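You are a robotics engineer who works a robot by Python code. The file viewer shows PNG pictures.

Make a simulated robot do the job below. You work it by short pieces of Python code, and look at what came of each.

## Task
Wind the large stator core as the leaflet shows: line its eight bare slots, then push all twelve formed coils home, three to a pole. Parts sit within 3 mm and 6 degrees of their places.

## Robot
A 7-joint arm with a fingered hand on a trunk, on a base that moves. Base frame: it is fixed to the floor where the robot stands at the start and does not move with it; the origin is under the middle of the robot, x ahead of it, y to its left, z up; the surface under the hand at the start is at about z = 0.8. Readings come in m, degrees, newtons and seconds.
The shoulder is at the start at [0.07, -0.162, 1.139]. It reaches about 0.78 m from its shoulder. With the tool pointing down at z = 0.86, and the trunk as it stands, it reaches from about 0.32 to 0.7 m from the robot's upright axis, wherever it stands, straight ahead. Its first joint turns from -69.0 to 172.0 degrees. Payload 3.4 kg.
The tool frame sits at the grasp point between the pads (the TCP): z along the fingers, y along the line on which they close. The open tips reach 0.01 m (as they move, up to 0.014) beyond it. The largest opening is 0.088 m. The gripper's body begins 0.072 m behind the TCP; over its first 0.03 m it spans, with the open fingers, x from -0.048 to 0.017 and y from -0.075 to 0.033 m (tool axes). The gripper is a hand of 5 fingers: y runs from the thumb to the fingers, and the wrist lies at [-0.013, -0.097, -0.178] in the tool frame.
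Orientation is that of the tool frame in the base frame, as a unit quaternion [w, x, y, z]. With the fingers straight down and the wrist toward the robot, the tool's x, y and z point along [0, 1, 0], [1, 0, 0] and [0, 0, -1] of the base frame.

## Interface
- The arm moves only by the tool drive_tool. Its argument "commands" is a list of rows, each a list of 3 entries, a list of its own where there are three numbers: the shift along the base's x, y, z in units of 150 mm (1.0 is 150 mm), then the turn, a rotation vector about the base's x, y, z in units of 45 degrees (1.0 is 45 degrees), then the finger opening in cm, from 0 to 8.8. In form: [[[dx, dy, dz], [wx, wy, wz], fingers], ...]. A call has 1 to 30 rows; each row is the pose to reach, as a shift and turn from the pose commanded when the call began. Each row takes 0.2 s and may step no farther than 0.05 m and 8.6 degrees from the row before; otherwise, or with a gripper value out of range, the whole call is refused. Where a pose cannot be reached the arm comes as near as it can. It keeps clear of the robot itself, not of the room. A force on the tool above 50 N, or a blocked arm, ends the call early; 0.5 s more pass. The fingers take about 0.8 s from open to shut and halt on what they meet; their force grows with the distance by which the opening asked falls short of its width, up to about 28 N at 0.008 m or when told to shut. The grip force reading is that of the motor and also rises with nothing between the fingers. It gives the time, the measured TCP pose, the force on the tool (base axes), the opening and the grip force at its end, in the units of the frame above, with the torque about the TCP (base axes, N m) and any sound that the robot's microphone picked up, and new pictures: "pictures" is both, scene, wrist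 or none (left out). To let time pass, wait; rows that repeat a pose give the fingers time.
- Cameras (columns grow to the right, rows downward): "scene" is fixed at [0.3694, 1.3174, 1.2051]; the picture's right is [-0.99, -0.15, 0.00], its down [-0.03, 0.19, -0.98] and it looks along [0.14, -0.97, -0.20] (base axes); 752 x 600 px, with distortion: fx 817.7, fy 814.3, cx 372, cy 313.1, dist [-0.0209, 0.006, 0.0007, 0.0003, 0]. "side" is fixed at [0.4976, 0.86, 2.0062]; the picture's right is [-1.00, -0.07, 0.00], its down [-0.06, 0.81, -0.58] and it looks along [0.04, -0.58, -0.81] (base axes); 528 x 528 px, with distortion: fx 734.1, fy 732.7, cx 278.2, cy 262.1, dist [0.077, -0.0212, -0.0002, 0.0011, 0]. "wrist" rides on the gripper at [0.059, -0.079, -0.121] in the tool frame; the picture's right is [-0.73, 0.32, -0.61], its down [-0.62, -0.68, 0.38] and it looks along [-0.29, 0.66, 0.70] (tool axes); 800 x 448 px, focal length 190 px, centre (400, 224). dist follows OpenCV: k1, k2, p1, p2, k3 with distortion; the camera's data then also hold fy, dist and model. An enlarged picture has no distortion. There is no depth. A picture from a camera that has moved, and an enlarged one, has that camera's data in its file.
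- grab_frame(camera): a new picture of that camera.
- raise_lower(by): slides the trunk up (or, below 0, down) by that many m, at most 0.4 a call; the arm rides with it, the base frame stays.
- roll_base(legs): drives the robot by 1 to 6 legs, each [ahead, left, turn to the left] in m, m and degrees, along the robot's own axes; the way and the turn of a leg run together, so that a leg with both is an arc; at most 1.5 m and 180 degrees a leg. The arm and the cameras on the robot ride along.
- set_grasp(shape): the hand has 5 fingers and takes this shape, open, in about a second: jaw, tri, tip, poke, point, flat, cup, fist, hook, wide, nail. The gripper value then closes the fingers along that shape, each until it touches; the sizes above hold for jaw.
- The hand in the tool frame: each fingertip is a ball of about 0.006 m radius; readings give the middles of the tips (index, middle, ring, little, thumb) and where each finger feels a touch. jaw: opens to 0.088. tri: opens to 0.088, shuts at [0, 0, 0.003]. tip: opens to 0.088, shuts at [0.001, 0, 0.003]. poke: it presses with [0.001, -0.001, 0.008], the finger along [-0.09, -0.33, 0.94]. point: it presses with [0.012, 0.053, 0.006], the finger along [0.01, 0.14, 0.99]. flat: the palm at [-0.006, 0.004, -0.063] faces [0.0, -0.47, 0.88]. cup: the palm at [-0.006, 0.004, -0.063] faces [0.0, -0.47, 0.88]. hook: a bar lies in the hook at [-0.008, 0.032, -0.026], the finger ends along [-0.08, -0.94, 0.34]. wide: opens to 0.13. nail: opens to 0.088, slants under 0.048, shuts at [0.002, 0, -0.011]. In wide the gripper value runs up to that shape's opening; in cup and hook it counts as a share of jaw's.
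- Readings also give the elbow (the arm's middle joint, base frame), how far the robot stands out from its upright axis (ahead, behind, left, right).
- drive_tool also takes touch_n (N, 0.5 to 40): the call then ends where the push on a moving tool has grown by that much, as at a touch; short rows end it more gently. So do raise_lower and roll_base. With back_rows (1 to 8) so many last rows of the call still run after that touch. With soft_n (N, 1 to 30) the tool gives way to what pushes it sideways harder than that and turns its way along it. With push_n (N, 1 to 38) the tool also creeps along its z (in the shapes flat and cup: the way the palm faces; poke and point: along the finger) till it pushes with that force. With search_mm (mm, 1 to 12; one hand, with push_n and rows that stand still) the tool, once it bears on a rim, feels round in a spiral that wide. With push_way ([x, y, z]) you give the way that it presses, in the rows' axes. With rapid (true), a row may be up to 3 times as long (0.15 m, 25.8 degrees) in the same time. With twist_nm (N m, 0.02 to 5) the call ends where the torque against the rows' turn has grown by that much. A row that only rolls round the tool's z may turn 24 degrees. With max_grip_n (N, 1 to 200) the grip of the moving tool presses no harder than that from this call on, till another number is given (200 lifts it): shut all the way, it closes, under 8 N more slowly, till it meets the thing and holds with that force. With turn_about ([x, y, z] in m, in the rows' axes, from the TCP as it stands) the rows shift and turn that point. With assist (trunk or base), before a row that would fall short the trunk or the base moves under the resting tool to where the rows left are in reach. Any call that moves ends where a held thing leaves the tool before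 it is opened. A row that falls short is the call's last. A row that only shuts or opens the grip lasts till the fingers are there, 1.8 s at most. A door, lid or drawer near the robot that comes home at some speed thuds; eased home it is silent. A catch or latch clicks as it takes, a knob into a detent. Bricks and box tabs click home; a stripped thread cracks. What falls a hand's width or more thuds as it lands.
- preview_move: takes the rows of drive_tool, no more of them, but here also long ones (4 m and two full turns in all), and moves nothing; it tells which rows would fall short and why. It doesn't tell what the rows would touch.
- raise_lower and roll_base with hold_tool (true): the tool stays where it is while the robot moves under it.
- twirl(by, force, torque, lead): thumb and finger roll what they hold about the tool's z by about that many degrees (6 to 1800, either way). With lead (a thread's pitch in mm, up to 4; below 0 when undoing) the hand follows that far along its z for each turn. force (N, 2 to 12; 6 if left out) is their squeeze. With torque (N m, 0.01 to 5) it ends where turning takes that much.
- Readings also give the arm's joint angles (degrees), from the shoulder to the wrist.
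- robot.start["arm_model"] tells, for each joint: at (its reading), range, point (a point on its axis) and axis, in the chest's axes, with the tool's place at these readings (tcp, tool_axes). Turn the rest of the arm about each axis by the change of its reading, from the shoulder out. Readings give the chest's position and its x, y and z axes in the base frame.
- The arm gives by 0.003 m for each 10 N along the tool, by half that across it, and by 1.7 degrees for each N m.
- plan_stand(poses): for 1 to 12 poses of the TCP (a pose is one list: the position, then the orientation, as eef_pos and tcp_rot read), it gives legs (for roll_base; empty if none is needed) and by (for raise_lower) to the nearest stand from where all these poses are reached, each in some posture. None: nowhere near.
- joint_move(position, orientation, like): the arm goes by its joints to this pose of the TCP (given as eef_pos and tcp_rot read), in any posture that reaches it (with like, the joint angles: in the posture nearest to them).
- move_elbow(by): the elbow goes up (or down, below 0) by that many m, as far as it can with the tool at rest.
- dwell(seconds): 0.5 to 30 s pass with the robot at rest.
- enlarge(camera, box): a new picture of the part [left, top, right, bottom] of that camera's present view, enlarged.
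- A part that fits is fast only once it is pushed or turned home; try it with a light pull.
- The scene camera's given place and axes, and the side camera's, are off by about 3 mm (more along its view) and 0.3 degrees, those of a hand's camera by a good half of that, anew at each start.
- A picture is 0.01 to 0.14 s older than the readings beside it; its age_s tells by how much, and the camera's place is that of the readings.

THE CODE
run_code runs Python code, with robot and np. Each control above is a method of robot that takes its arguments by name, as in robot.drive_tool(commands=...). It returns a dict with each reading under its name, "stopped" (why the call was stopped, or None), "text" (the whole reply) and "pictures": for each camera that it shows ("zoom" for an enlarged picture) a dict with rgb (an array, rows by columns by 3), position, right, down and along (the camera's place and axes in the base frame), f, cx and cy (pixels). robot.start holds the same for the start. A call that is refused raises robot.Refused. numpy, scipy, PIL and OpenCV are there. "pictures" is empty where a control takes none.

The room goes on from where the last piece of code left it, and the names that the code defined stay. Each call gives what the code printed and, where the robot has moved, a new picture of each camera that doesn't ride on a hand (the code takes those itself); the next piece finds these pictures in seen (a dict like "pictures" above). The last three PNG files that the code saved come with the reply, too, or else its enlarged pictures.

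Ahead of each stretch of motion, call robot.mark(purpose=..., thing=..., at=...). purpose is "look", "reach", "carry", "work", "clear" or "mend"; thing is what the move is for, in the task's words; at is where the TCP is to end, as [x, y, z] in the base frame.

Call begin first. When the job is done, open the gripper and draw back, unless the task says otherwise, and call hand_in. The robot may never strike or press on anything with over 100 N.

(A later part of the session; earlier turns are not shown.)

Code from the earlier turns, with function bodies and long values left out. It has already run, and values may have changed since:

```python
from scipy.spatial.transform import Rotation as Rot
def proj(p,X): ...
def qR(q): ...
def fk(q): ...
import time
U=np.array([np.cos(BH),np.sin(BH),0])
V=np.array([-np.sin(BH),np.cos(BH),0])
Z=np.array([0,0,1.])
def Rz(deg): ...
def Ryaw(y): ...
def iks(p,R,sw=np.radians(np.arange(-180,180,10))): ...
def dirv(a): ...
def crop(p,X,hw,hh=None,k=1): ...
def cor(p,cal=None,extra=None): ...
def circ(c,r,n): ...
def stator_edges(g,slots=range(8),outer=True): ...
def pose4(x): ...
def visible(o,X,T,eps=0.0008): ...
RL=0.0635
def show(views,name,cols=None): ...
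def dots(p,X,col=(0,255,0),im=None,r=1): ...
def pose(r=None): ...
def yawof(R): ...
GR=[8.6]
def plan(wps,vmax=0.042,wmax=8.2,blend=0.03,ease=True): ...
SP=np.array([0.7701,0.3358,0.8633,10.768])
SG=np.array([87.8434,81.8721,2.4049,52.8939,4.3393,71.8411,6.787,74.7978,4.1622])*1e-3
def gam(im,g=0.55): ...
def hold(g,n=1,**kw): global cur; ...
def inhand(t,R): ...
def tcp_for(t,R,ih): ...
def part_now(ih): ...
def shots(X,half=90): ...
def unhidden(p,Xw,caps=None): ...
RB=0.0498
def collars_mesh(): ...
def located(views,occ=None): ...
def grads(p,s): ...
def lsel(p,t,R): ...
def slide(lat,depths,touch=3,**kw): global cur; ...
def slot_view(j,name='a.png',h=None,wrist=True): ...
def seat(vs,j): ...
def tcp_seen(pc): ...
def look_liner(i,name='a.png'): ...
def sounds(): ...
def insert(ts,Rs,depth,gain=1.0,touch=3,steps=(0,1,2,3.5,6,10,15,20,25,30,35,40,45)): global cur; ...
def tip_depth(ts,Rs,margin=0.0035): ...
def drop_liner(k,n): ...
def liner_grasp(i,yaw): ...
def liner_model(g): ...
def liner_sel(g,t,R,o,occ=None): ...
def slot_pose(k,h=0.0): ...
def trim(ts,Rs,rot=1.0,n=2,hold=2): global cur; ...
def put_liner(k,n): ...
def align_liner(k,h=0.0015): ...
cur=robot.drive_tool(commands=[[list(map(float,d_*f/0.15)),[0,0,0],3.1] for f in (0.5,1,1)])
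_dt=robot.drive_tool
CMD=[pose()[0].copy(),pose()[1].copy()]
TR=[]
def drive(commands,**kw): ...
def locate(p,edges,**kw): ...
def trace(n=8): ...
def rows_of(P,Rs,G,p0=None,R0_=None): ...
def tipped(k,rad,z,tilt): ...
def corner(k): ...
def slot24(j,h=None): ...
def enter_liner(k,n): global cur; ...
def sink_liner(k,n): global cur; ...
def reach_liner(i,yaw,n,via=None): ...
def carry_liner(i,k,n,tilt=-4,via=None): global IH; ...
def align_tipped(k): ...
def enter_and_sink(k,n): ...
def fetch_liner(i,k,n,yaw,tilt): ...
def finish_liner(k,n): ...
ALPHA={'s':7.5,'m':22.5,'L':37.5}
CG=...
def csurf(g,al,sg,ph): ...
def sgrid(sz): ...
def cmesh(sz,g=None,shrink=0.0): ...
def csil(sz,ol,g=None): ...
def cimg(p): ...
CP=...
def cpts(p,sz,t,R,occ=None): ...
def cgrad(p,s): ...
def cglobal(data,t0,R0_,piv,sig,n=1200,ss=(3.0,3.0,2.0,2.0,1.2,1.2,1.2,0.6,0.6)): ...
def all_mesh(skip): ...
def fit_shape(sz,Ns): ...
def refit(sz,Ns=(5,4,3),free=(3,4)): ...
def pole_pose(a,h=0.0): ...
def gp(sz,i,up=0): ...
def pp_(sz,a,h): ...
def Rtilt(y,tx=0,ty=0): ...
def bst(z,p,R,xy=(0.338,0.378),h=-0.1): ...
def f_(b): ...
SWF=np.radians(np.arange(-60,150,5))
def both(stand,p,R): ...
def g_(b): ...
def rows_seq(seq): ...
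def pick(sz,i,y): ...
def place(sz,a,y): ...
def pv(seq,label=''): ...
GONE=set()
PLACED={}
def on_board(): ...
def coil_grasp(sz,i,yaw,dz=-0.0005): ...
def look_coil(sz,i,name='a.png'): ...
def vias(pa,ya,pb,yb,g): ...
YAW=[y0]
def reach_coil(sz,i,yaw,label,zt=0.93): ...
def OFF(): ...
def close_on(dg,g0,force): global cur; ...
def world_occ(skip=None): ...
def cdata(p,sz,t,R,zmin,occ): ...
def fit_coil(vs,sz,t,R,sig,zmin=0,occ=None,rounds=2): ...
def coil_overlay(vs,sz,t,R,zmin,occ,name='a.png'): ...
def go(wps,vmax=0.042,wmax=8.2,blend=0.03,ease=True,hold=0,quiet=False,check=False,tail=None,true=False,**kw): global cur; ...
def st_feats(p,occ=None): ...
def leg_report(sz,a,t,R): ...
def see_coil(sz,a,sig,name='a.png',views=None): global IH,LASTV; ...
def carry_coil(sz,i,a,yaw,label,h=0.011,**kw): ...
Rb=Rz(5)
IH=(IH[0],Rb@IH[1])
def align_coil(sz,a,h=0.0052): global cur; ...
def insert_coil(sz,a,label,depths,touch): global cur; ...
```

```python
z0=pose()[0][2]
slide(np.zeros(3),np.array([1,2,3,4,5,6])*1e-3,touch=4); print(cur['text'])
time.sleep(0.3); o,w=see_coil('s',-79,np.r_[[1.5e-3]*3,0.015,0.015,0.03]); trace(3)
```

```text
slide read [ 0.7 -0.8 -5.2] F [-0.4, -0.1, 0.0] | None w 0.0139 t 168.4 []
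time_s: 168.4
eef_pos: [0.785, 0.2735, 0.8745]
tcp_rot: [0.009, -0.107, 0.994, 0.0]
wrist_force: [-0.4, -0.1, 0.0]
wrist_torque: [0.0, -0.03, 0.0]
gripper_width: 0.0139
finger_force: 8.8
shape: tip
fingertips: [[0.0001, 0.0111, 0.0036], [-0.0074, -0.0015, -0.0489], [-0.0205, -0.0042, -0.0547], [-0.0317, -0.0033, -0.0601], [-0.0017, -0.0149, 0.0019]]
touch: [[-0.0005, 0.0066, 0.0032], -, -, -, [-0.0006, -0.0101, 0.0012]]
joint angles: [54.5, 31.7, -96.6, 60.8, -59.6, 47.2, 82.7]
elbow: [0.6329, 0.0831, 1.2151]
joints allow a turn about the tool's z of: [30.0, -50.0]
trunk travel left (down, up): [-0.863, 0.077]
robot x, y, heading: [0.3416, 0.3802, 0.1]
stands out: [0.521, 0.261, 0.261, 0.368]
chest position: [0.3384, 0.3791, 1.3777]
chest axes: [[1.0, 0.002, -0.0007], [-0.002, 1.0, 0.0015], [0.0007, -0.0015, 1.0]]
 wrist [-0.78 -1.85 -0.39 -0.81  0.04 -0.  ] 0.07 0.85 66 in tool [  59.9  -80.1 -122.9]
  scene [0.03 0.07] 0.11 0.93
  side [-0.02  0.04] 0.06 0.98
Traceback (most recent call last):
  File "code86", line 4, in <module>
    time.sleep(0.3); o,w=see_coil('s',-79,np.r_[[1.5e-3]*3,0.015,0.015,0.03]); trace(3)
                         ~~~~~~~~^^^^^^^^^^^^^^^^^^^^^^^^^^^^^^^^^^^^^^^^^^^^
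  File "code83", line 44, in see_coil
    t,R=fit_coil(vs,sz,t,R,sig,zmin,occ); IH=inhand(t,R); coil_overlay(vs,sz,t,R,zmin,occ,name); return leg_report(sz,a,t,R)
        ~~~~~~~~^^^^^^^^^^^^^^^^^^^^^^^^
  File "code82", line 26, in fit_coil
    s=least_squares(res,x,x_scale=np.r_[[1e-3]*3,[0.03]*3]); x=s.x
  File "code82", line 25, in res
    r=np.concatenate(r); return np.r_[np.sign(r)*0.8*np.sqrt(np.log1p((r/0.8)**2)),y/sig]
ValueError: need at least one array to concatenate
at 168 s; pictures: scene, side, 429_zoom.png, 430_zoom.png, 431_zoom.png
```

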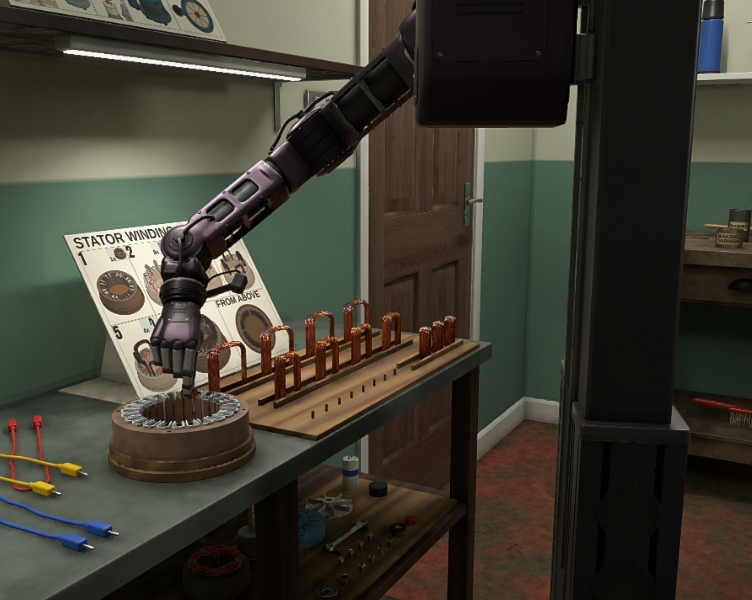

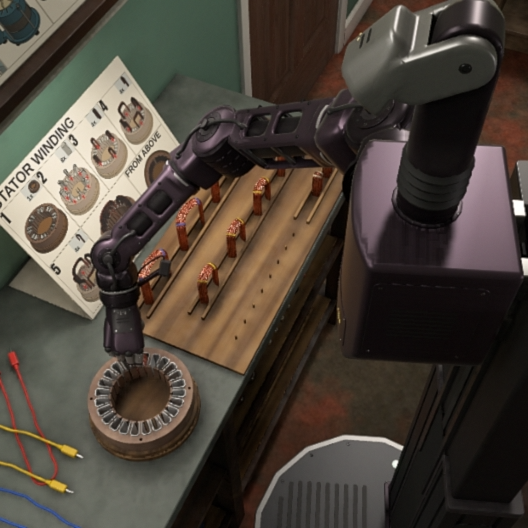

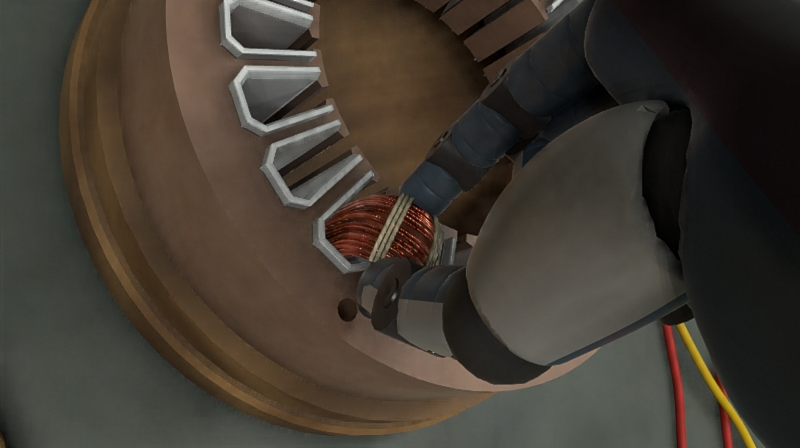

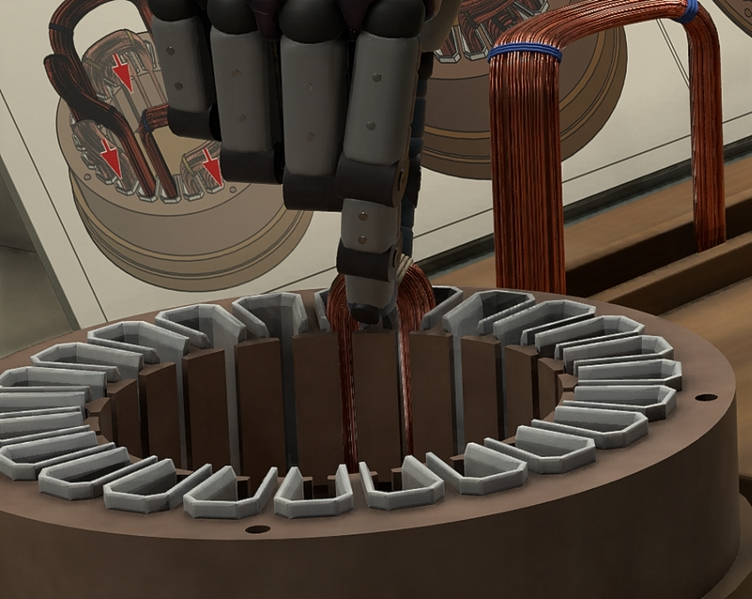

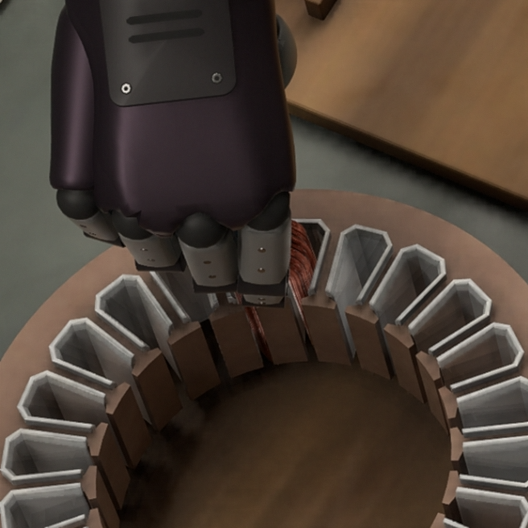

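```python
robot.mark(purpose='work',thing='small coil 1: let go to press its crown home',at=list(map(float,pose()[0]+0.016*Z)))
cur=robot.drive_tool(commands=[[[0,0,0],[0,0,0],2.6],[[0,0,0.008/0.15],[0,0,0],2.6],[[0,0,0.017/0.15],[0,0,0],2.2]]); GR[0]=2.2; print(cur['wrist_force'],cur['gripper_width'],sounds(),cur.get('touch')); time.sleep(0.5)
def crown_view(sz,a,h,name='a.png',k=3):
    ts,Rs=pole_pose(a,h); c=ts+CG[sz][3]*1e-3*Z; views=shots(c,80); vs=located(views,cmesh(sz,shrink=-1.5)@Rs.T+ts); ims=[]
    for p in vs:
        px=p['f']/((c-p['position'])@p['along']); hw=int({'s':0.018,'m':0.033,'L':0.05}[sz]*px); q=crop(p,c-0.003*Z,hw,hw,210/hw); S_,P_,Xl,Tl=cpts(p,sz,ts,Rs); Xw=Xl@Rs.T+ts
        ims.append(dots(q,Xw[Xw[:,2]>SP[2]+0.003],im=gam(q['rgb'],0.7)))
    show(ims,name); return vs
def sgrid(sz):
    n={'s':1,'m':7,'L':12}[sz]; h=np.r_[np.linspace(0,1,n,endpoint=False)+0.5/n,np.linspace(1.05,1.95,10),np.linspace(2.02,2.98,20),3.2,3.45,3.7,3.93]
    return np.r_[-h[::-1],h]
V1=crown_view('s',-79,-0.050)
```

```text
[0.1, 0.3, 0.1] 0.0212 [] None
 wrist [-0.6  -1.99 -0.41 -0.75  0.02 -0.27] 0.11 0.9 63 in tool [  59.9  -80.  -123.1]
  scene [0.02 0.07] 0.12 0.89
  side [0.04 0.08] 0.07 0.93
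at 170 s; pictures: scene, side, a.png
```

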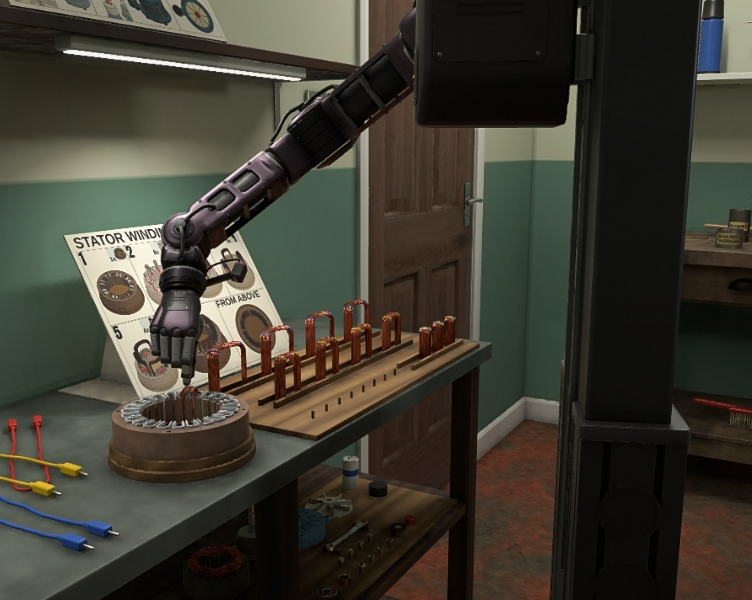

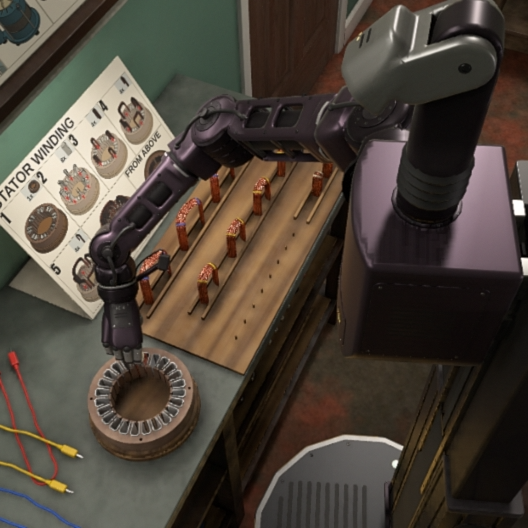

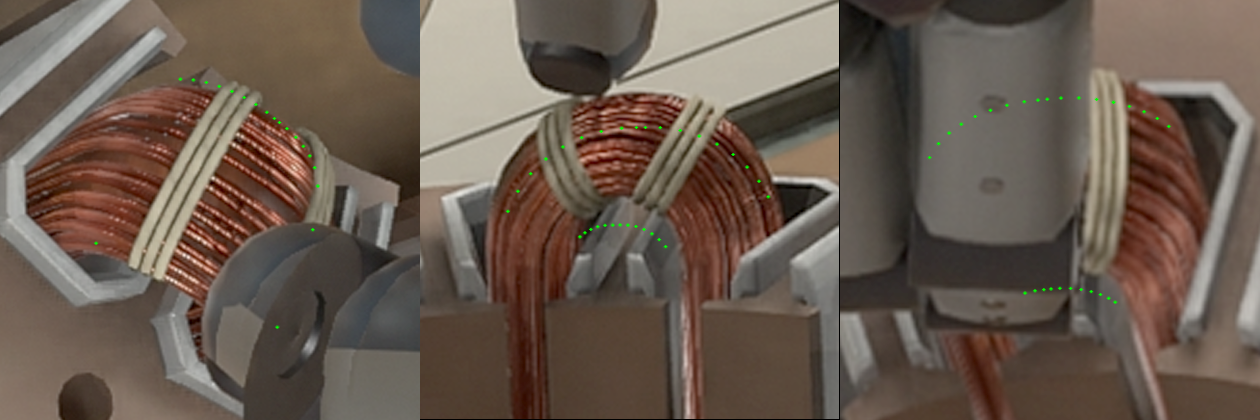

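```python
robot.mark(purpose='work',thing='small coil 1 pressed home',at=list(map(float,pose()[0]-0.008*Z)))
hold(0.1); z0=pose()[0][2]; print(z0,cur['fingertips'])
slide(np.zeros(3),np.array([3,5,6.5,8,9,10,11,12,13,14,15,16])*1e-3,touch=12); print(cur['text']); time.sleep(0.3)
V2=crown_view('s',-79,-0.047)
```

```text
w 0.0 ff 9.2 F [0.1, -0.4, 0.0] None t 171.5
0.8908 [[0.0009, 0.0028, 0.0027], [-0.0068, -0.0026, -0.0395], [-0.0204, -0.006, -0.0467], [-0.0305, -0.0065, -0.0516], [0.0006, -0.0056, 0.0018]]
slide read [ 0.6 -0.3 -6.3] F [-0.4, -0.5, 1.3] | stopped in row 10: the force on the tool changed by as much as was asked; the commanded pose now lies on the row's line, as far along as the tool got w 0.0 t 174.0 []
time_s: 174.0
eef_pos: [0.7853, 0.2737, 0.8845]
tcp_rot: [0.009, -0.107, 0.994, -0.001]
wrist_force: [-0.4, -0.5, 1.3]
wrist_torque: [-0.04, 0.01, 0.0]
gripper_width: 0.0
finger_force: 9.2
shape: tip
fingertips: [[0.0021, 0.0025, 0.0031], [-0.0065, -0.0027, -0.049], [-0.0206, -0.004, -0.0551], [-0.0309, -0.0059, -0.0603], [-0.0012, -0.0055, 0.0033]]
joint angles: [55.9, 32.9, -97.2, 63.5, -60.3, 47.0, 84.9]
elbow: [0.631, 0.0764, 1.2183]
joints allow a turn about the tool's z of: [30.0, -70.0]
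trunk travel left (down, up): [-0.863, 0.077]
robot x, y, heading: [0.3416, 0.3802, 0.1]
stands out: [0.523, 0.261, 0.261, 0.374]
chest position: [0.3382, 0.3789, 1.3775]
chest axes: [[1.0, 0.0021, -0.0006], [-0.0021, 1.0, 0.0016], [0.0006, -0.0016, 1.0]]
stopped in row 10: the force on the tool changed by as much as was asked; the commanded pose now lies on the row's line, as far along as the tool got
 wrist [-0.68 -1.53 -0.43 -0.83 -0.05 -0.4 ] 0.14 0.8 55 in tool [  59.7  -80.4 -122.9]
  scene [0.02 0.08] 0.14 0.9
  side [0.04 0.08] 0.07 0.93
at 174 s; pictures: scene, side, a.png
```

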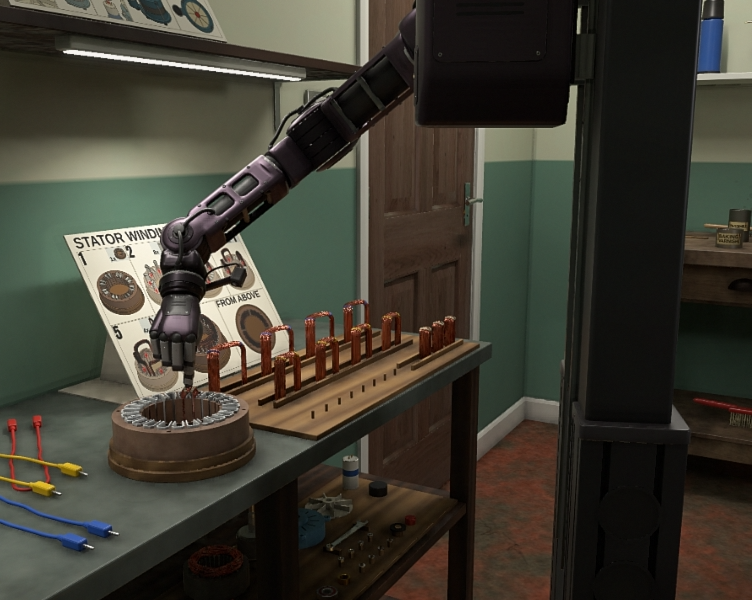

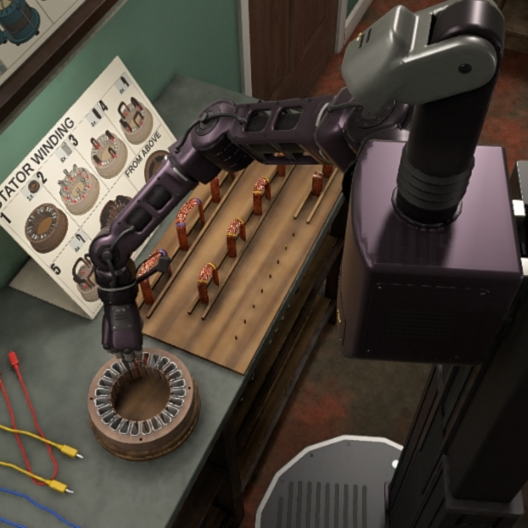

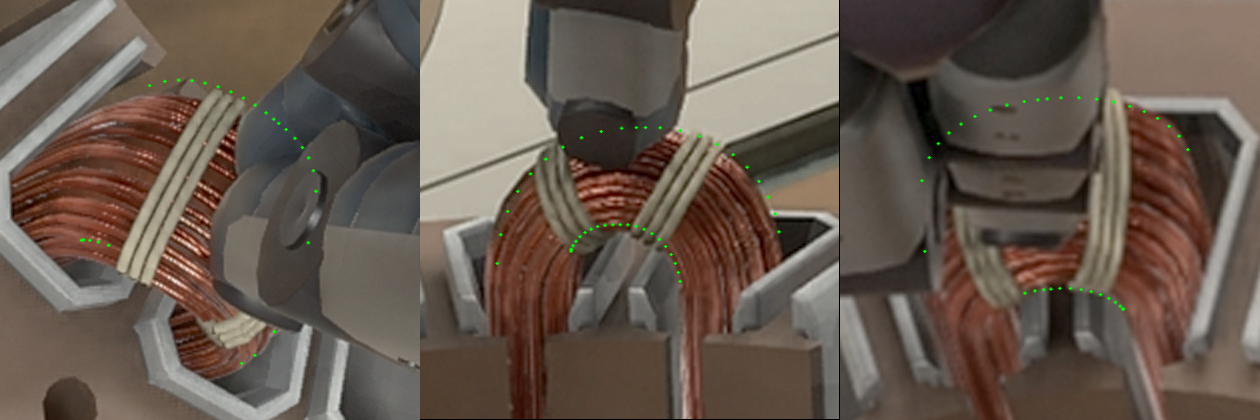

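```python
HOME=-0.047; PLACED[('s',-79)]=pole_pose(-79,HOME)
for sz in CG: CG[sz][2]=3.45; CG[sz][7]=0.1
CG['s'][4]=7.2
def reanchor():
    v=[t for t in TR if t[4] is not None]; off=np.median([t[4]-t[1] for t in v[-6:-1]],0)
    if TR[-1][4] is not None: CMD[0]=TR[-1][4]-off; TR[-1][1]=CMD[0].copy()
reanchor(); print(OFF())
def reach_coil(sz,i,yaw,label,zt=0.93,clear=None):
    pg,Rg=coil_grasp(sz,i,yaw); p0,R0_=pose(); zt=max(zt,p0[2]+0.02)
    robot.mark(purpose='reach',thing=label,at=list(map(float,pg)))
    a,b=np.r_[p0[:2],zt],np.r_[pg[:2],zt]
    go([(a,R0_,max(GR[0],1.5))]+vias(a,YAW[0],b,yaw,3.2)+[(b,Rg,3.6),(pg+0.018*Z,Rg,3.6)],tail=(pg,Rg,3.2,3),blend=0.02,check=True,hold=1,true=True); time.sleep(0.6); YAW[0]=yaw
    ps,Rs=look_coil(sz,i); print('to go (tool axes)',(Rg.T@(pg-ps)*1e3).round(2),cur['joint angles']); return pg-ps
dg=reach_coil('s',1,159.75,'small coil 2')
```

```text
[-0.0029  0.0007  0.0002]
rows 20 stop None err mm [ 1.7 -1.9 -0.9] deg [0.12 0.23 0.21] F [-0.2, -0.7, 0.5] w 0.0324 ff 0.0 t 178.8
 wrist [ 1.16 -1.35  1.25 -0.68 -0.26  0.23] inliers 96 of 177 seen-read [-2.   1.1  0.4]
to go (tool axes) [-0.86  0.08 -0.48] [32.6, 62.9, -99.7, 32.7, -59.5, 73.1, -21.0]
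at 179 s; pictures: scene, side, a.png
```

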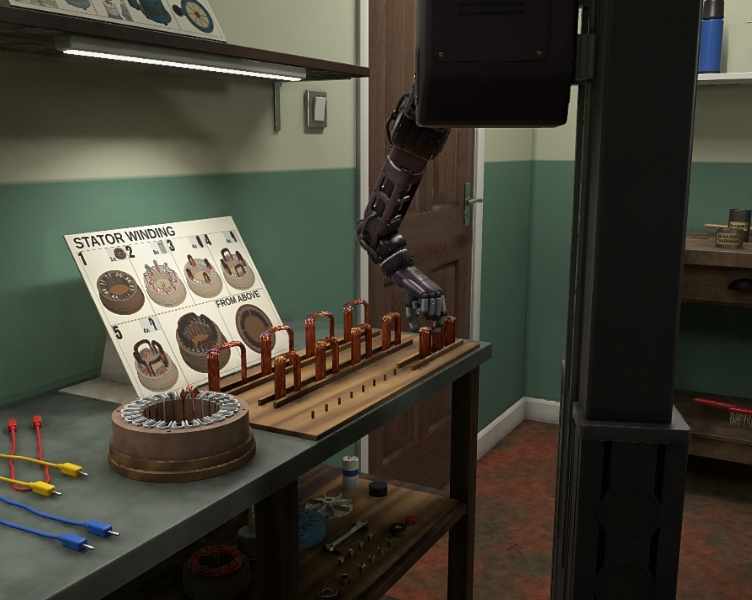

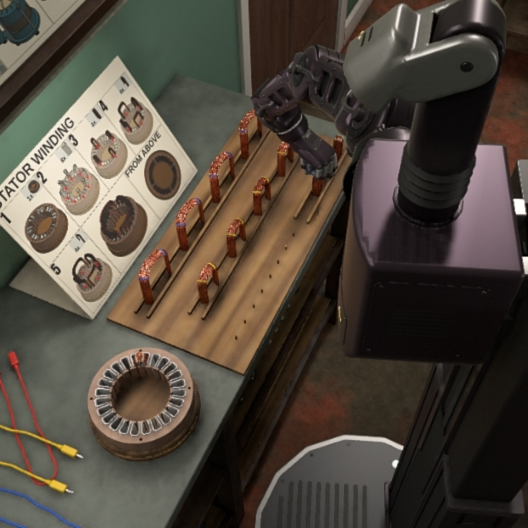

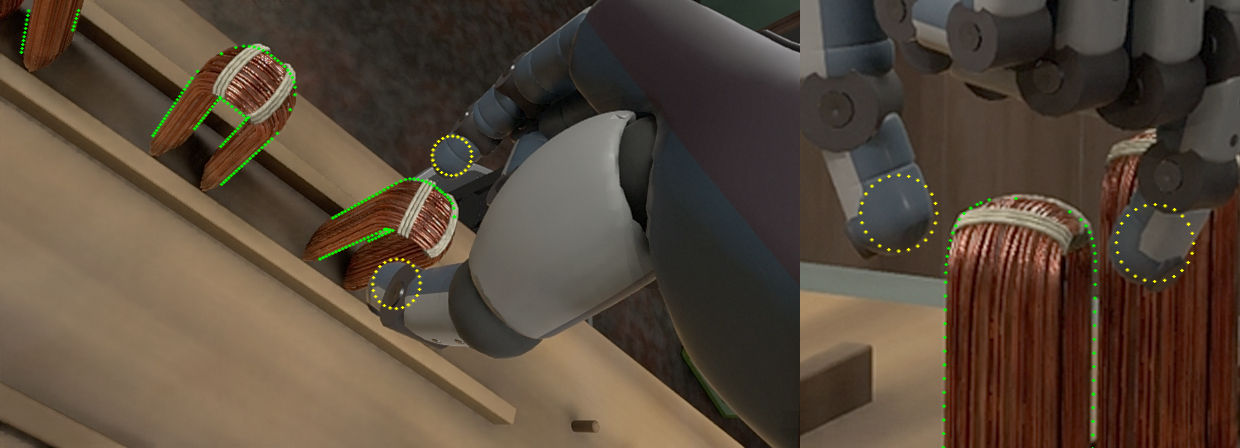

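```python
def nominal_ih(sz,i,yaw):
    t,R=pose4(CP[sz][i]); pg,Rg=coil_grasp(sz,i,yaw); return Rg.T@(t-pg),Rg.T@R
close_on(dg,2.6,9); IH=nominal_ih('s',1,159.75)
assert 0.011<cur['gripper_width']<0.02
carry_coil('s',1,191,11,'small coil 2')
o,w=see_coil('s',191,np.r_[[1.5e-3]*3,0.05,0.05,0.1])
```

```text
grip w 0.0141 ff 8.8 F [0.7, -0.1, 0.0] [[0.0006, 0.011, 0.0029], [0.0002, -0.0129, 0.0027]] [[0.0007, 0.0082, 0.0038], None, None, None, [-0.0002, -0.0093, 0.0017]]
Traceback (most recent call last):
  File "code90", line 6, in <module>
    carry_coil('s',1,191,11,'small coil 2')
    ~~~~~~~~~~^^^^^^^^^^^^^^^^^^^^^^^^^^^^^
  File "code83", line 49, in carry_coil
    go([(p0+0.04*Z,R0_,0),(A_,R0_,0)]+vias(A_,YAW[0],B_,yaw,0)+[(B_,Rh,0),(ph+0.01*Z,Rh,0)],tail=(ph,Rh,0,3),vmax=0.036,blend=0.015,check=True,hold=1,true=True,**kw); time.sleep(0.6)
    ~~^^^^^^^^^^^^^^^^^^^^^^^^^^^^^^^^^^^^^^^^^^^^^^^^^^^^^^^^^^^^^^^^^^^^^^^^^^^^^^^^^^^^^^^^^^^^^^^^^^^^^^^^^^^^^^^^^^^^^^^^^^^^^^^^^^^^^^^^^^^^^^^^^^^^^^^^^^^^^^^
  File "code83", line 17, in go
    if not tx.startswith('every row'): raise RuntimeError(tx)
                                       ^^^^^^^^^^^^^^^^^^^^^^
RuntimeError: would fall short: row 20, 21, 22, 23, 24, 25, 26 (row 20: joint 5, 7 at its end (1 is at the shoulder); short by 0.017 m and 5.0 degrees; another posture of the arm reaches the last pose; with assist the robot looks for a place from which the rows are in reach)
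fingertips at the last pose, as now bent (base frame): [[0.722, 0.325, 0.929], [0.709, 0.315, 0.977], [0.709, 0.3, 0.983], [0.71, 0.291, 0.988], [0.698, 0.32, 0.93]]
at 181 s; pictures: scene, side
```

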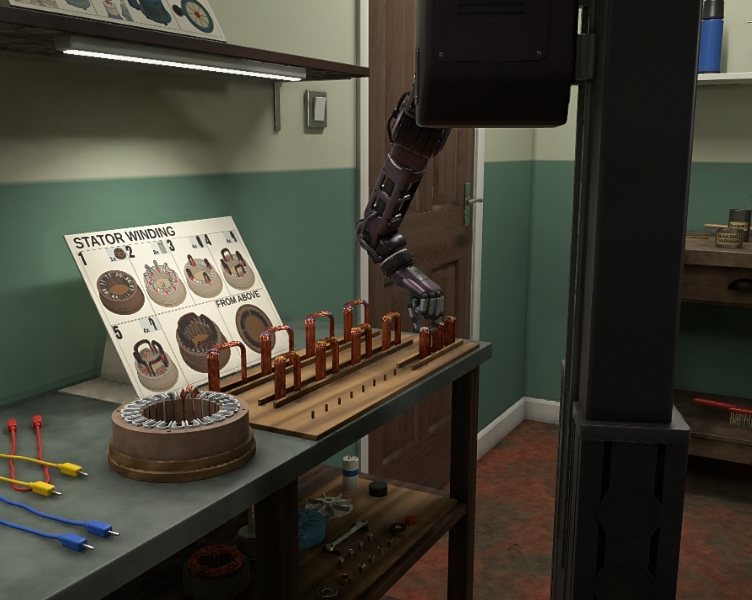

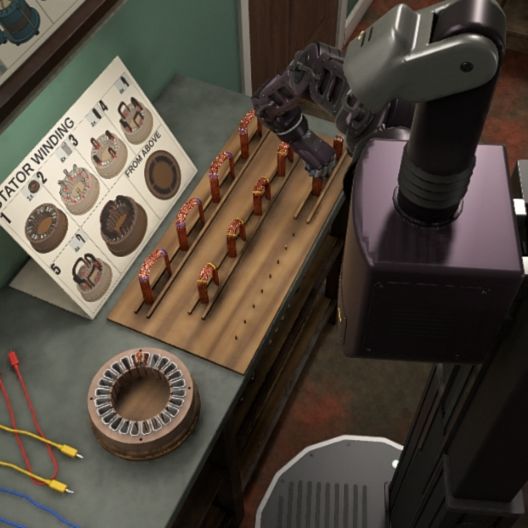

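```python
def try_path(wps,tail=None,**k):
    P,Rs,G=plan(wps,0.036,8.2,0.015)
    if tail is not None: P.append(tail[0]); Rs.append(tail[1]); G.append(0)
    ix=np.unique(np.linspace(0,len(P)-1,min(len(P),30)).round().astype(int))
    return len(P),robot.preview_move(commands=rows_of([P[i] for i in ix],[Rs[i] for i in ix],[G[i] for i in ix]))['text'].split('\nfingertips')[0][:110]
ph,Rh=tcp_for(*pole_pose(191,0.011),IH); p0,R0_=pose(); pe=tcp_for(*pole_pose(191,-0.05),IH)
for up in (0.955,0.99):
  for f,y in [(0.25,60),(0.25,85),(0.5,40),(0.5,60),(0.5,110),(0.75,85),(0.75,110),(0.95,85),(0.95,60),(0.75,40)]:
    A_,B_=np.r_[p0[:2],up],np.r_[ph[:2],up]
    print(up,f,y,try_path([(p0+0.04*Z,R0_,0),(A_,R0_,0),(A_+f*(B_-A_),Ryaw(y),0),(B_,Rh,0),(ph,Rh,0)],tail=pe))
def chest(): return np.array(cur['chest position']),np.array(cur['chest axes']).T
def sols(p,R):
    c,Rc=chest(); return [a for a in iks(Rc.T@(p-c),Rc.T@R,sw=SWF) if a[2][2]<0 and a[2][1]<np.radians(115)]
def jsim(qa,qb,n=11):
    c,Rc=chest()
    for f in np.linspace(0,1,n):
        p,R,Pj,_=fk(qa+(qb-qa)*f); p=Rc@p+c; R=Rc@R; print('  u %.3f v %.3f z %.3f tilt %.0f yaw %.0f'%(p@U,p@V,p[2],np.degrees(np.arccos(-R[2,2])),yawof(R)))
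qn=np.radians(cur['joint angles']); qa=min(sols(np.r_[p0[:2],0.96],R0_),key=lambda a:np.linalg.norm(a[2]-qn))[2]
b=max([a for a in sols(np.r_[ph[:2],0.96],Rh) if a[2][5]<0],key=lambda a:a[0]); print(np.degrees(qa).round(),b[0],np.degrees(b[2]).round()); jsim(qa,b[2])
```

```text
0.955 0.25 60 (29, 'every row is in reach')
0.955 0.25 85 (26, 'would fall short: row 23, 24, 25, 26 (row 23: joint 5, 7 at its end (1 is at the shoulder); short by 0.036 m a')
0.955 0.5 40 (28, 'every row is in reach')
0.955 0.5 60 (25, 'would fall short: row 22, 23, 24, 25 (row 22: joint 5, 7 at its end (1 is at the shoulder); short by 0.033 m a')
0.955 0.5 110 (25, 'would fall short: row 22, 23, 24, 25 (row 22: joint 5, 7 at its end (1 is at the shoulder); short by 0.023 m a')
0.955 0.75 85 (26, 'would fall short: row 22, 23, 24, 25, 26 (row 22: joint 5, 7 at its end (1 is at the shoulder); short by 0.005')
0.955 0.75 110 (29, 'would fall short: row 25, 26, 27, 28, 29 (row 25: joint 5, 7 at its end (1 is at the shoulder); short by 0.006')
0.955 0.95 85 (29, 'would fall short: row 25, 26, 27, 28, 29 (row 25: joint 5, 7 at its end (1 is at the shoulder); short by 0.003')
0.955 0.95 60 (26, 'would fall short: row 22, 23, 24, 25, 26 (row 22: joint 5, 7 at its end (1 is at the shoulder); short by 0.004')
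0.955 0.75 40 (24, 'would fall short: row 21, 22, 23, 24 (row 21: joint 5, 7 at its end (1 is at the shoulder); short by 0.03 m an')
0.99 0.25 60 (31, "would fall short: row 20 (row 20: the arm can't take that pose from this posture; short by 0.033 m and 4.0 deg")
0.99 0.25 85 (28, 'would fall short: row 19, 24, 25, 26, 27, 28 (row 19: joint 7 at its end (1 is at the shoulder); short by 0.01')
0.99 0.5 40 (29, 'would fall short: row 19, 20, 21, 22, 23, 24, 25, 26, 27, 28, 29 (row 19: joint 7 at its end (1 is at the shou')
0.99 0.5 60 (27, 'would fall short: row 18, 23, 24, 25, 26, 27 (row 18: joint 7 at its end (1 is at the shoulder); short by 0.01')
0.99 0.5 110 (27, 'would fall short: row 23, 24, 25, 26, 27 (row 23: joint 5, 6, 7 at its end (1 is at the shoulder); short by 0.')
0.99 0.75 85 (28, 'would fall short: row 23, 24, 25, 26, 27, 28 (row 23: joint 5, 6, 7 at its end (1 is at the shoulder); short b')
0.99 0.75 110 (31, 'would fall short: row 25, 26, 27, 28, 29, 30 (row 25: joint 5, 6, 7 at its end (1 is at the shoulder); short b')
0.99 0.95 85 (31, 'would fall short: row 25, 26, 27, 28, 29, 30 (row 25: joint 5, 6, 7 at its end (1 is at the shoulder); short b')
0.99 0.95 60 (28, 'would fall short: row 23, 24, 25, 26, 27, 28 (row 23: joint 5, 6, 7 at its end (1 is at the shoulder); short b')
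0.99 0.75 40 (26, 'would fall short: row 18, 22, 23, 24, 25, 26 (row 18: joint 7 at its end (1 is at the shoulder); short by 0.02')
[  49.   83. -104.   63.  -70.   77.   -8.] 9.934890242526622 [  77.   28. -135.  123.    8.  -71.  119.]
  u 0.525 v -0.001 z 0.960 tilt 0 yaw 160
  u 0.575 v 0.089 z 0.914 tilt 12 yaw 150
  u 0.612 v 0.184 z 0.890 tilt 20 yaw 136
  u 0.636 v 0.275 z 0.883 tilt 25 yaw 119
  u 0.647 v 0.358 z 0.888 tilt 25 yaw 102
  u 0.647 v 0.427 z 0.900 tilt 23 yaw 86
  u 0.637 v 0.482 z 0.913 tilt 18 yaw 70
  u 0.621 v 0.521 z 0.926 tilt 12 yaw 54
  u 0.599 v 0.545 z 0.937 tilt 7 yaw 38
  u 0.577 v 0.552 z 0.948 tilt 3 yaw 24
code91:18: RuntimeWarning: invalid value encountered in arccos
  p,R,Pj,_=fk(qa+(qb-qa)*f); p=Rc@p+c; R=Rc@R; print('  u %.3f v %.3f z %.3f tilt %.0f yaw %.0f'%(p@U,p@V,p[2],np.degrees(np.arccos(-R[2,2])),yawof(R)))
  u 0.557 v 0.545 z 0.960 tilt nan yaw 11
at 181 s; pictures: scene, side
```

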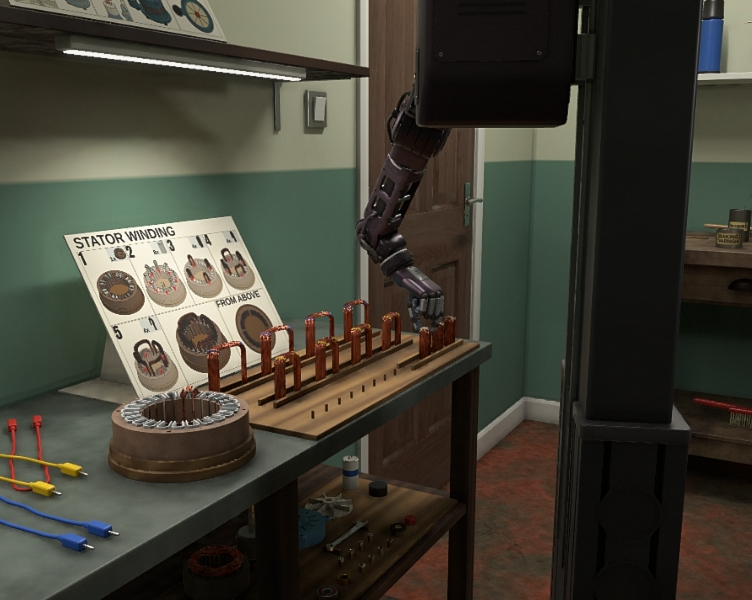

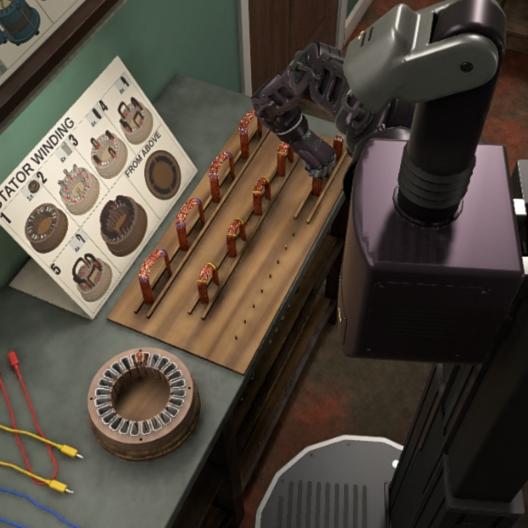

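```python
up=0.955; A_,B_=np.r_[p0[:2],up],np.r_[ph[:2],up]; ok={}
for f in (0.2,0.3,0.4,0.5):
    for y in (20,35,50,65):
        ok[f,y]=try_path([(p0+0.04*Z,R0_,0),(A_,R0_,0),(A_+f*(B_-A_),Ryaw(y),0),(B_,Rh,0),(ph,Rh,0)],tail=pe)
    print(f,[(y,ok[f,y][0],ok[f,y][1][:60] if not ok[f,y][1].startswith('every') else 'ok') for y in (20,35,50,65)])
```

```text
0.2 [(20, 34, 'would fall short: row 25, 26, 27, 28, 29, 30 (row 25: joint '), (35, 33, 'would fall short: row 26, 27, 28, 29, 30 (row 26: joint 3, 5'), (50, 31, 'ok'), (65, 29, 'ok')]
0.3 [(20, 33, 'would fall short: row 25, 26, 27, 28, 29, 30 (row 25: joint '), (35, 31, 'would fall short: row 25, 26, 27, 28, 29, 30 (row 25: joint '), (50, 29, 'ok'), (65, 28, 'would fall short: row 19, 24, 25, 26, 27, 28 (row 19: the ar')]
0.4 [(20, 31, 'would fall short: row 24, 25, 26, 27, 28, 29, 30 (row 24: jo'), (35, 30, 'ok'), (50, 28, 'ok'), (65, 26, 'would fall short: row 23, 24, 25, 26 (row 23: joint 5, 7 at ')]
0.5 [(20, 30, 'ok'), (35, 28, 'ok'), (50, 26, 'would fall short: row 17, 22, 23, 24, 25, 26 (row 17: the ar'), (65, 25, 'would fall short: row 22, 23, 24, 25 (row 22: joint 5, 7 at ')]
at 181 s; pictures: scene, side
```

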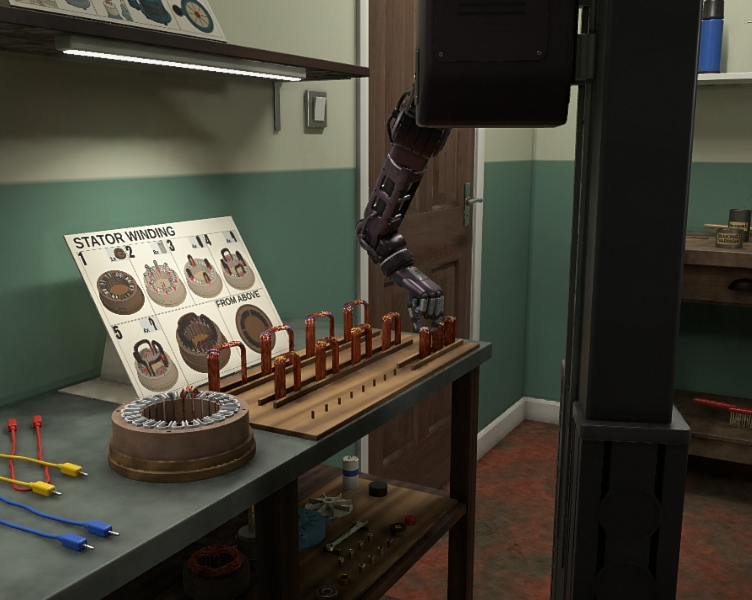

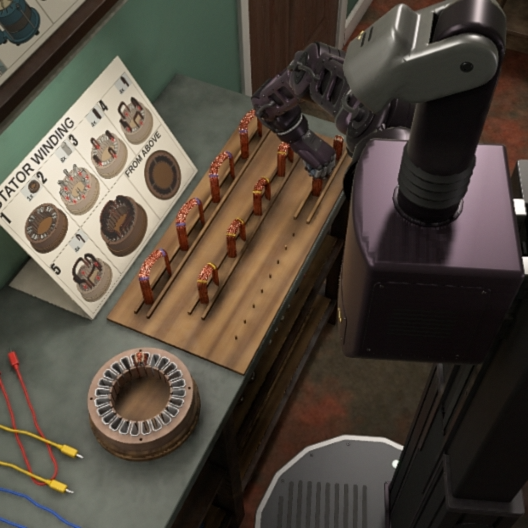

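```python
robot.mark(purpose='carry',thing='small coil 2',at=list(map(float,ph)))
go([(p0+0.04*Z,R0_,0),(A_,R0_,0),(A_+0.4*(B_-A_),Ryaw(42),0),(A_+0.65*(B_-A_),Ryaw(29),0)],vmax=0.036,blend=0.015,check=True,true=True,ease=True); GONE.add(('s',1)); print(cur['joint angles'])
go([(B_,Rh,0),(ph+0.01*Z,Rh,0)],tail=(ph,Rh,0,3),vmax=0.036,blend=0.015,check=True,hold=1,true=True); YAW[0]=11; print(cur['joint angles']); time.sleep(0.6)
o,w=see_coil('s',191,np.r_[[1.5e-3]*3,0.05,0.05,0.1])
```

```text
rows 22 stop None err mm [-39.8 -97.   -1.2] deg [ 0.31  0.08 10.33] F [1.0, 0.2, -0.4] w 0.0146 ff 9.1 t 185.2
[65.0, 93.3, -126.8, 114.4, 49.6, 1.3, 4.9]
rows 11 stop None err mm [-40.5 -97.4  -2.1] deg [ 0.04  0.41 -0.14] F [-0.3, 0.0, -0.1] w 0.0146 ff 9.2 t 189.4
[53.1, 57.2, -114.3, 126.6, -5.8, -62.0, 96.7]
 wrist [ 0.54 -1.05 -0.4  -0.44 -0.39 -0.03] 0.06 0.97 37 in tool [  58.5  -80.3 -123.4]
  scene [-0.02  0.02] 0.14 0.95
  side [ 0.   -0.01] 0.04 0.91
 fit [('wrist', 44, 86), ('scene', 47, 66), ('side', 49, 67)] crown moved [-2.   2.5  3.4] [-2.4  0.8  1. ] sd [0.09 0.12 0.22] [0.2  0.15 0.25]
 legs (radial,across,z) mm [[49.27, 94.63, 12.0], [71.82, 78.68, 12.6]] | about radial 2.08, across -1.64, turn 0.87
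at 189 s; pictures: scene, side, a.png
```

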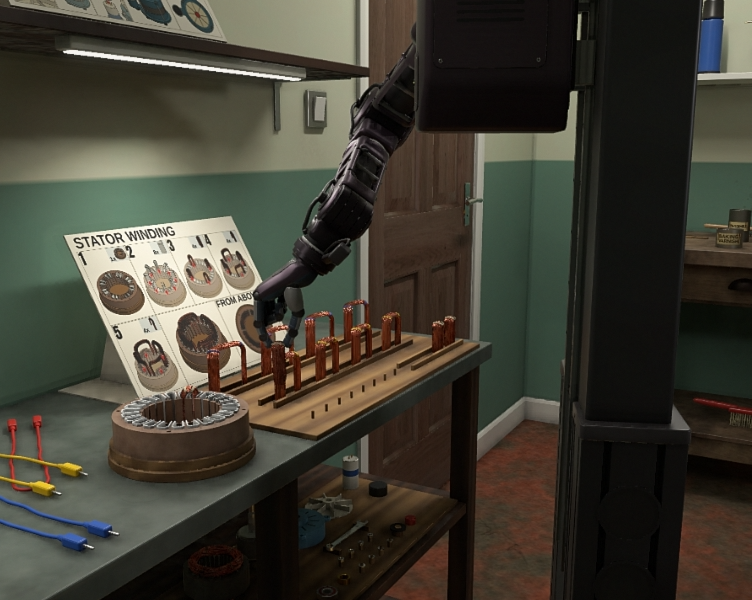

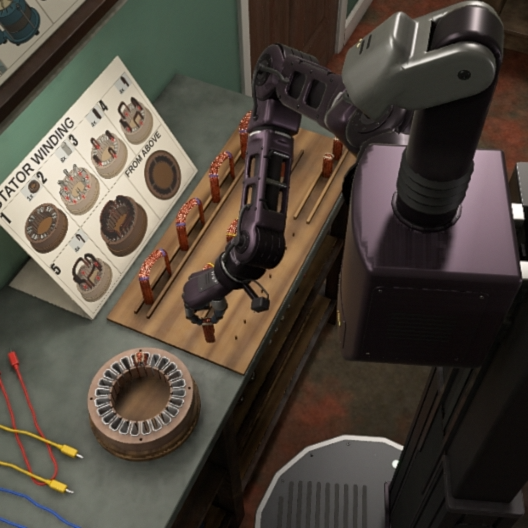

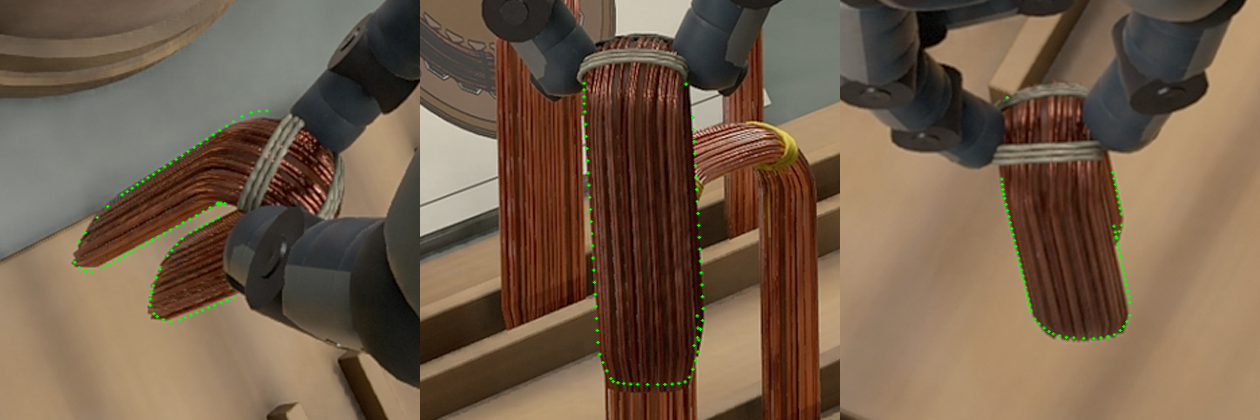

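```python
OFF0=np.array([-0.0022,0.0002,0.0006])
def drive(commands,**kw):
    r=_dt(commands=commands,**kw); a=commands[-1]; c=CMD[0]+0.15*np.array(a[0]); p=np.array(r['eef_pos']); r['short']=False
    if r['stopped'] or np.linalg.norm(p-c)>0.009:
        if not r['stopped']: r['short']=True; print('FELL SHORT',((p-c)*1e3).round(0),r['text'].split('\n')[-1][:200])
        CMD[0]=p-np.array([-0.0007,0,0.0005]); CMD[1]=qR(r['tcp_rot'])
    else: CMD[0]=c; CMD[1]=Rot.from_rotvec(np.array(a[1])*np.pi/4).as_matrix()@CMD[1]
    TR.append([r['time_s'],CMD[0].copy(),p,len(commands),None,r['joint angles']]); return r
robot.drive_tool=drive
def OFF():
    v=[t[4]-t[1] for t in TR[-12:] if t[4] is not None and np.linalg.norm(t[4]-t[1])<0.008][-4:]; return np.median(v+[OFF0],0)
_go=go
def go(*a,**k):
    r=_go(*a,**k)
    if r['short'] or r['stopped']: raise RuntimeError('move ended early: '+r['text'].split('\n')[-1])
    return r
print(cur['text'].split('\n')[-6:])
CMD[0]=pose()[0]-np.array([-0.0007,0,0.0005]); TR.clear(); TR.append([cur['time_s'],CMD[0].copy(),pose()[0],0,None,cur['joint angles']])
ph,Rh=tcp_for(*pole_pose(191,0.011),IH); p0,R0_=pose()
robot.mark(purpose='carry',thing='small coil 2',at=list(map(float,ph)))
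go([((p0+ph)/2+0.012*Z,Rh,0),(ph+0.008*Z,Rh,0)],tail=(ph,Rh,0,3),vmax=0.036,blend=0.015,check=True,hold=1); print(cur['joint angles']); time.sleep(0.6)
o,w=see_coil('s',191,np.r_[[1.5e-3]*3,0.03,0.03,0.05])
```

```text
["joints allow a turn about the tool's z of: [20.0, -270.0]", 'trunk travel left (down, up): [-0.858, 0.082]', 'robot x, y, heading: [0.3416, 0.3802, 0.1]', 'stands out: [0.37, 0.261, 0.261, 0.478]', 'chest position: [0.3375, 0.3774, 1.3706]', 'chest axes: [[1.0, 0.002, -0.0003], [-0.002, 1.0, 0.0019], [0.0003, -0.0019, 1.0]]']
rows 8 stop None err mm [-0.7 -0.1  0.2] deg [ 0.13 -0.09  0.05] F [0.5, -0.4, -0.8] w 0.0146 ff 9.2 t 191.3
[53.5, 39.4, -109.3, 118.6, 1.2, -69.3, 98.4]
 wrist [ 1.4  -1.16 -0.81  0.17 -0.47  0.15] 0.08 0.96 115 in tool [  58.   -80.2 -124.3]
  scene [-0.    0.01] 0.1 0.94
  side [0.04 0.08] 0.07 0.97
 fit [('wrist', 46, 83), ('scene', 44, 66), ('side', 40, 64)] crown moved [ 0.6 -0.9 -1.4] [-1.3 -0.3 -0.7] sd [0.1  0.12 0.08] [0.15 0.15 0.3 ]
 legs (radial,across,z) mm [[-0.24, 2.18, 9.65], [0.53, 2.14, 9.99]] | about radial 1.19, across 0.19, turn -0.66
at 191 s; pictures: scene, side, a.png
```

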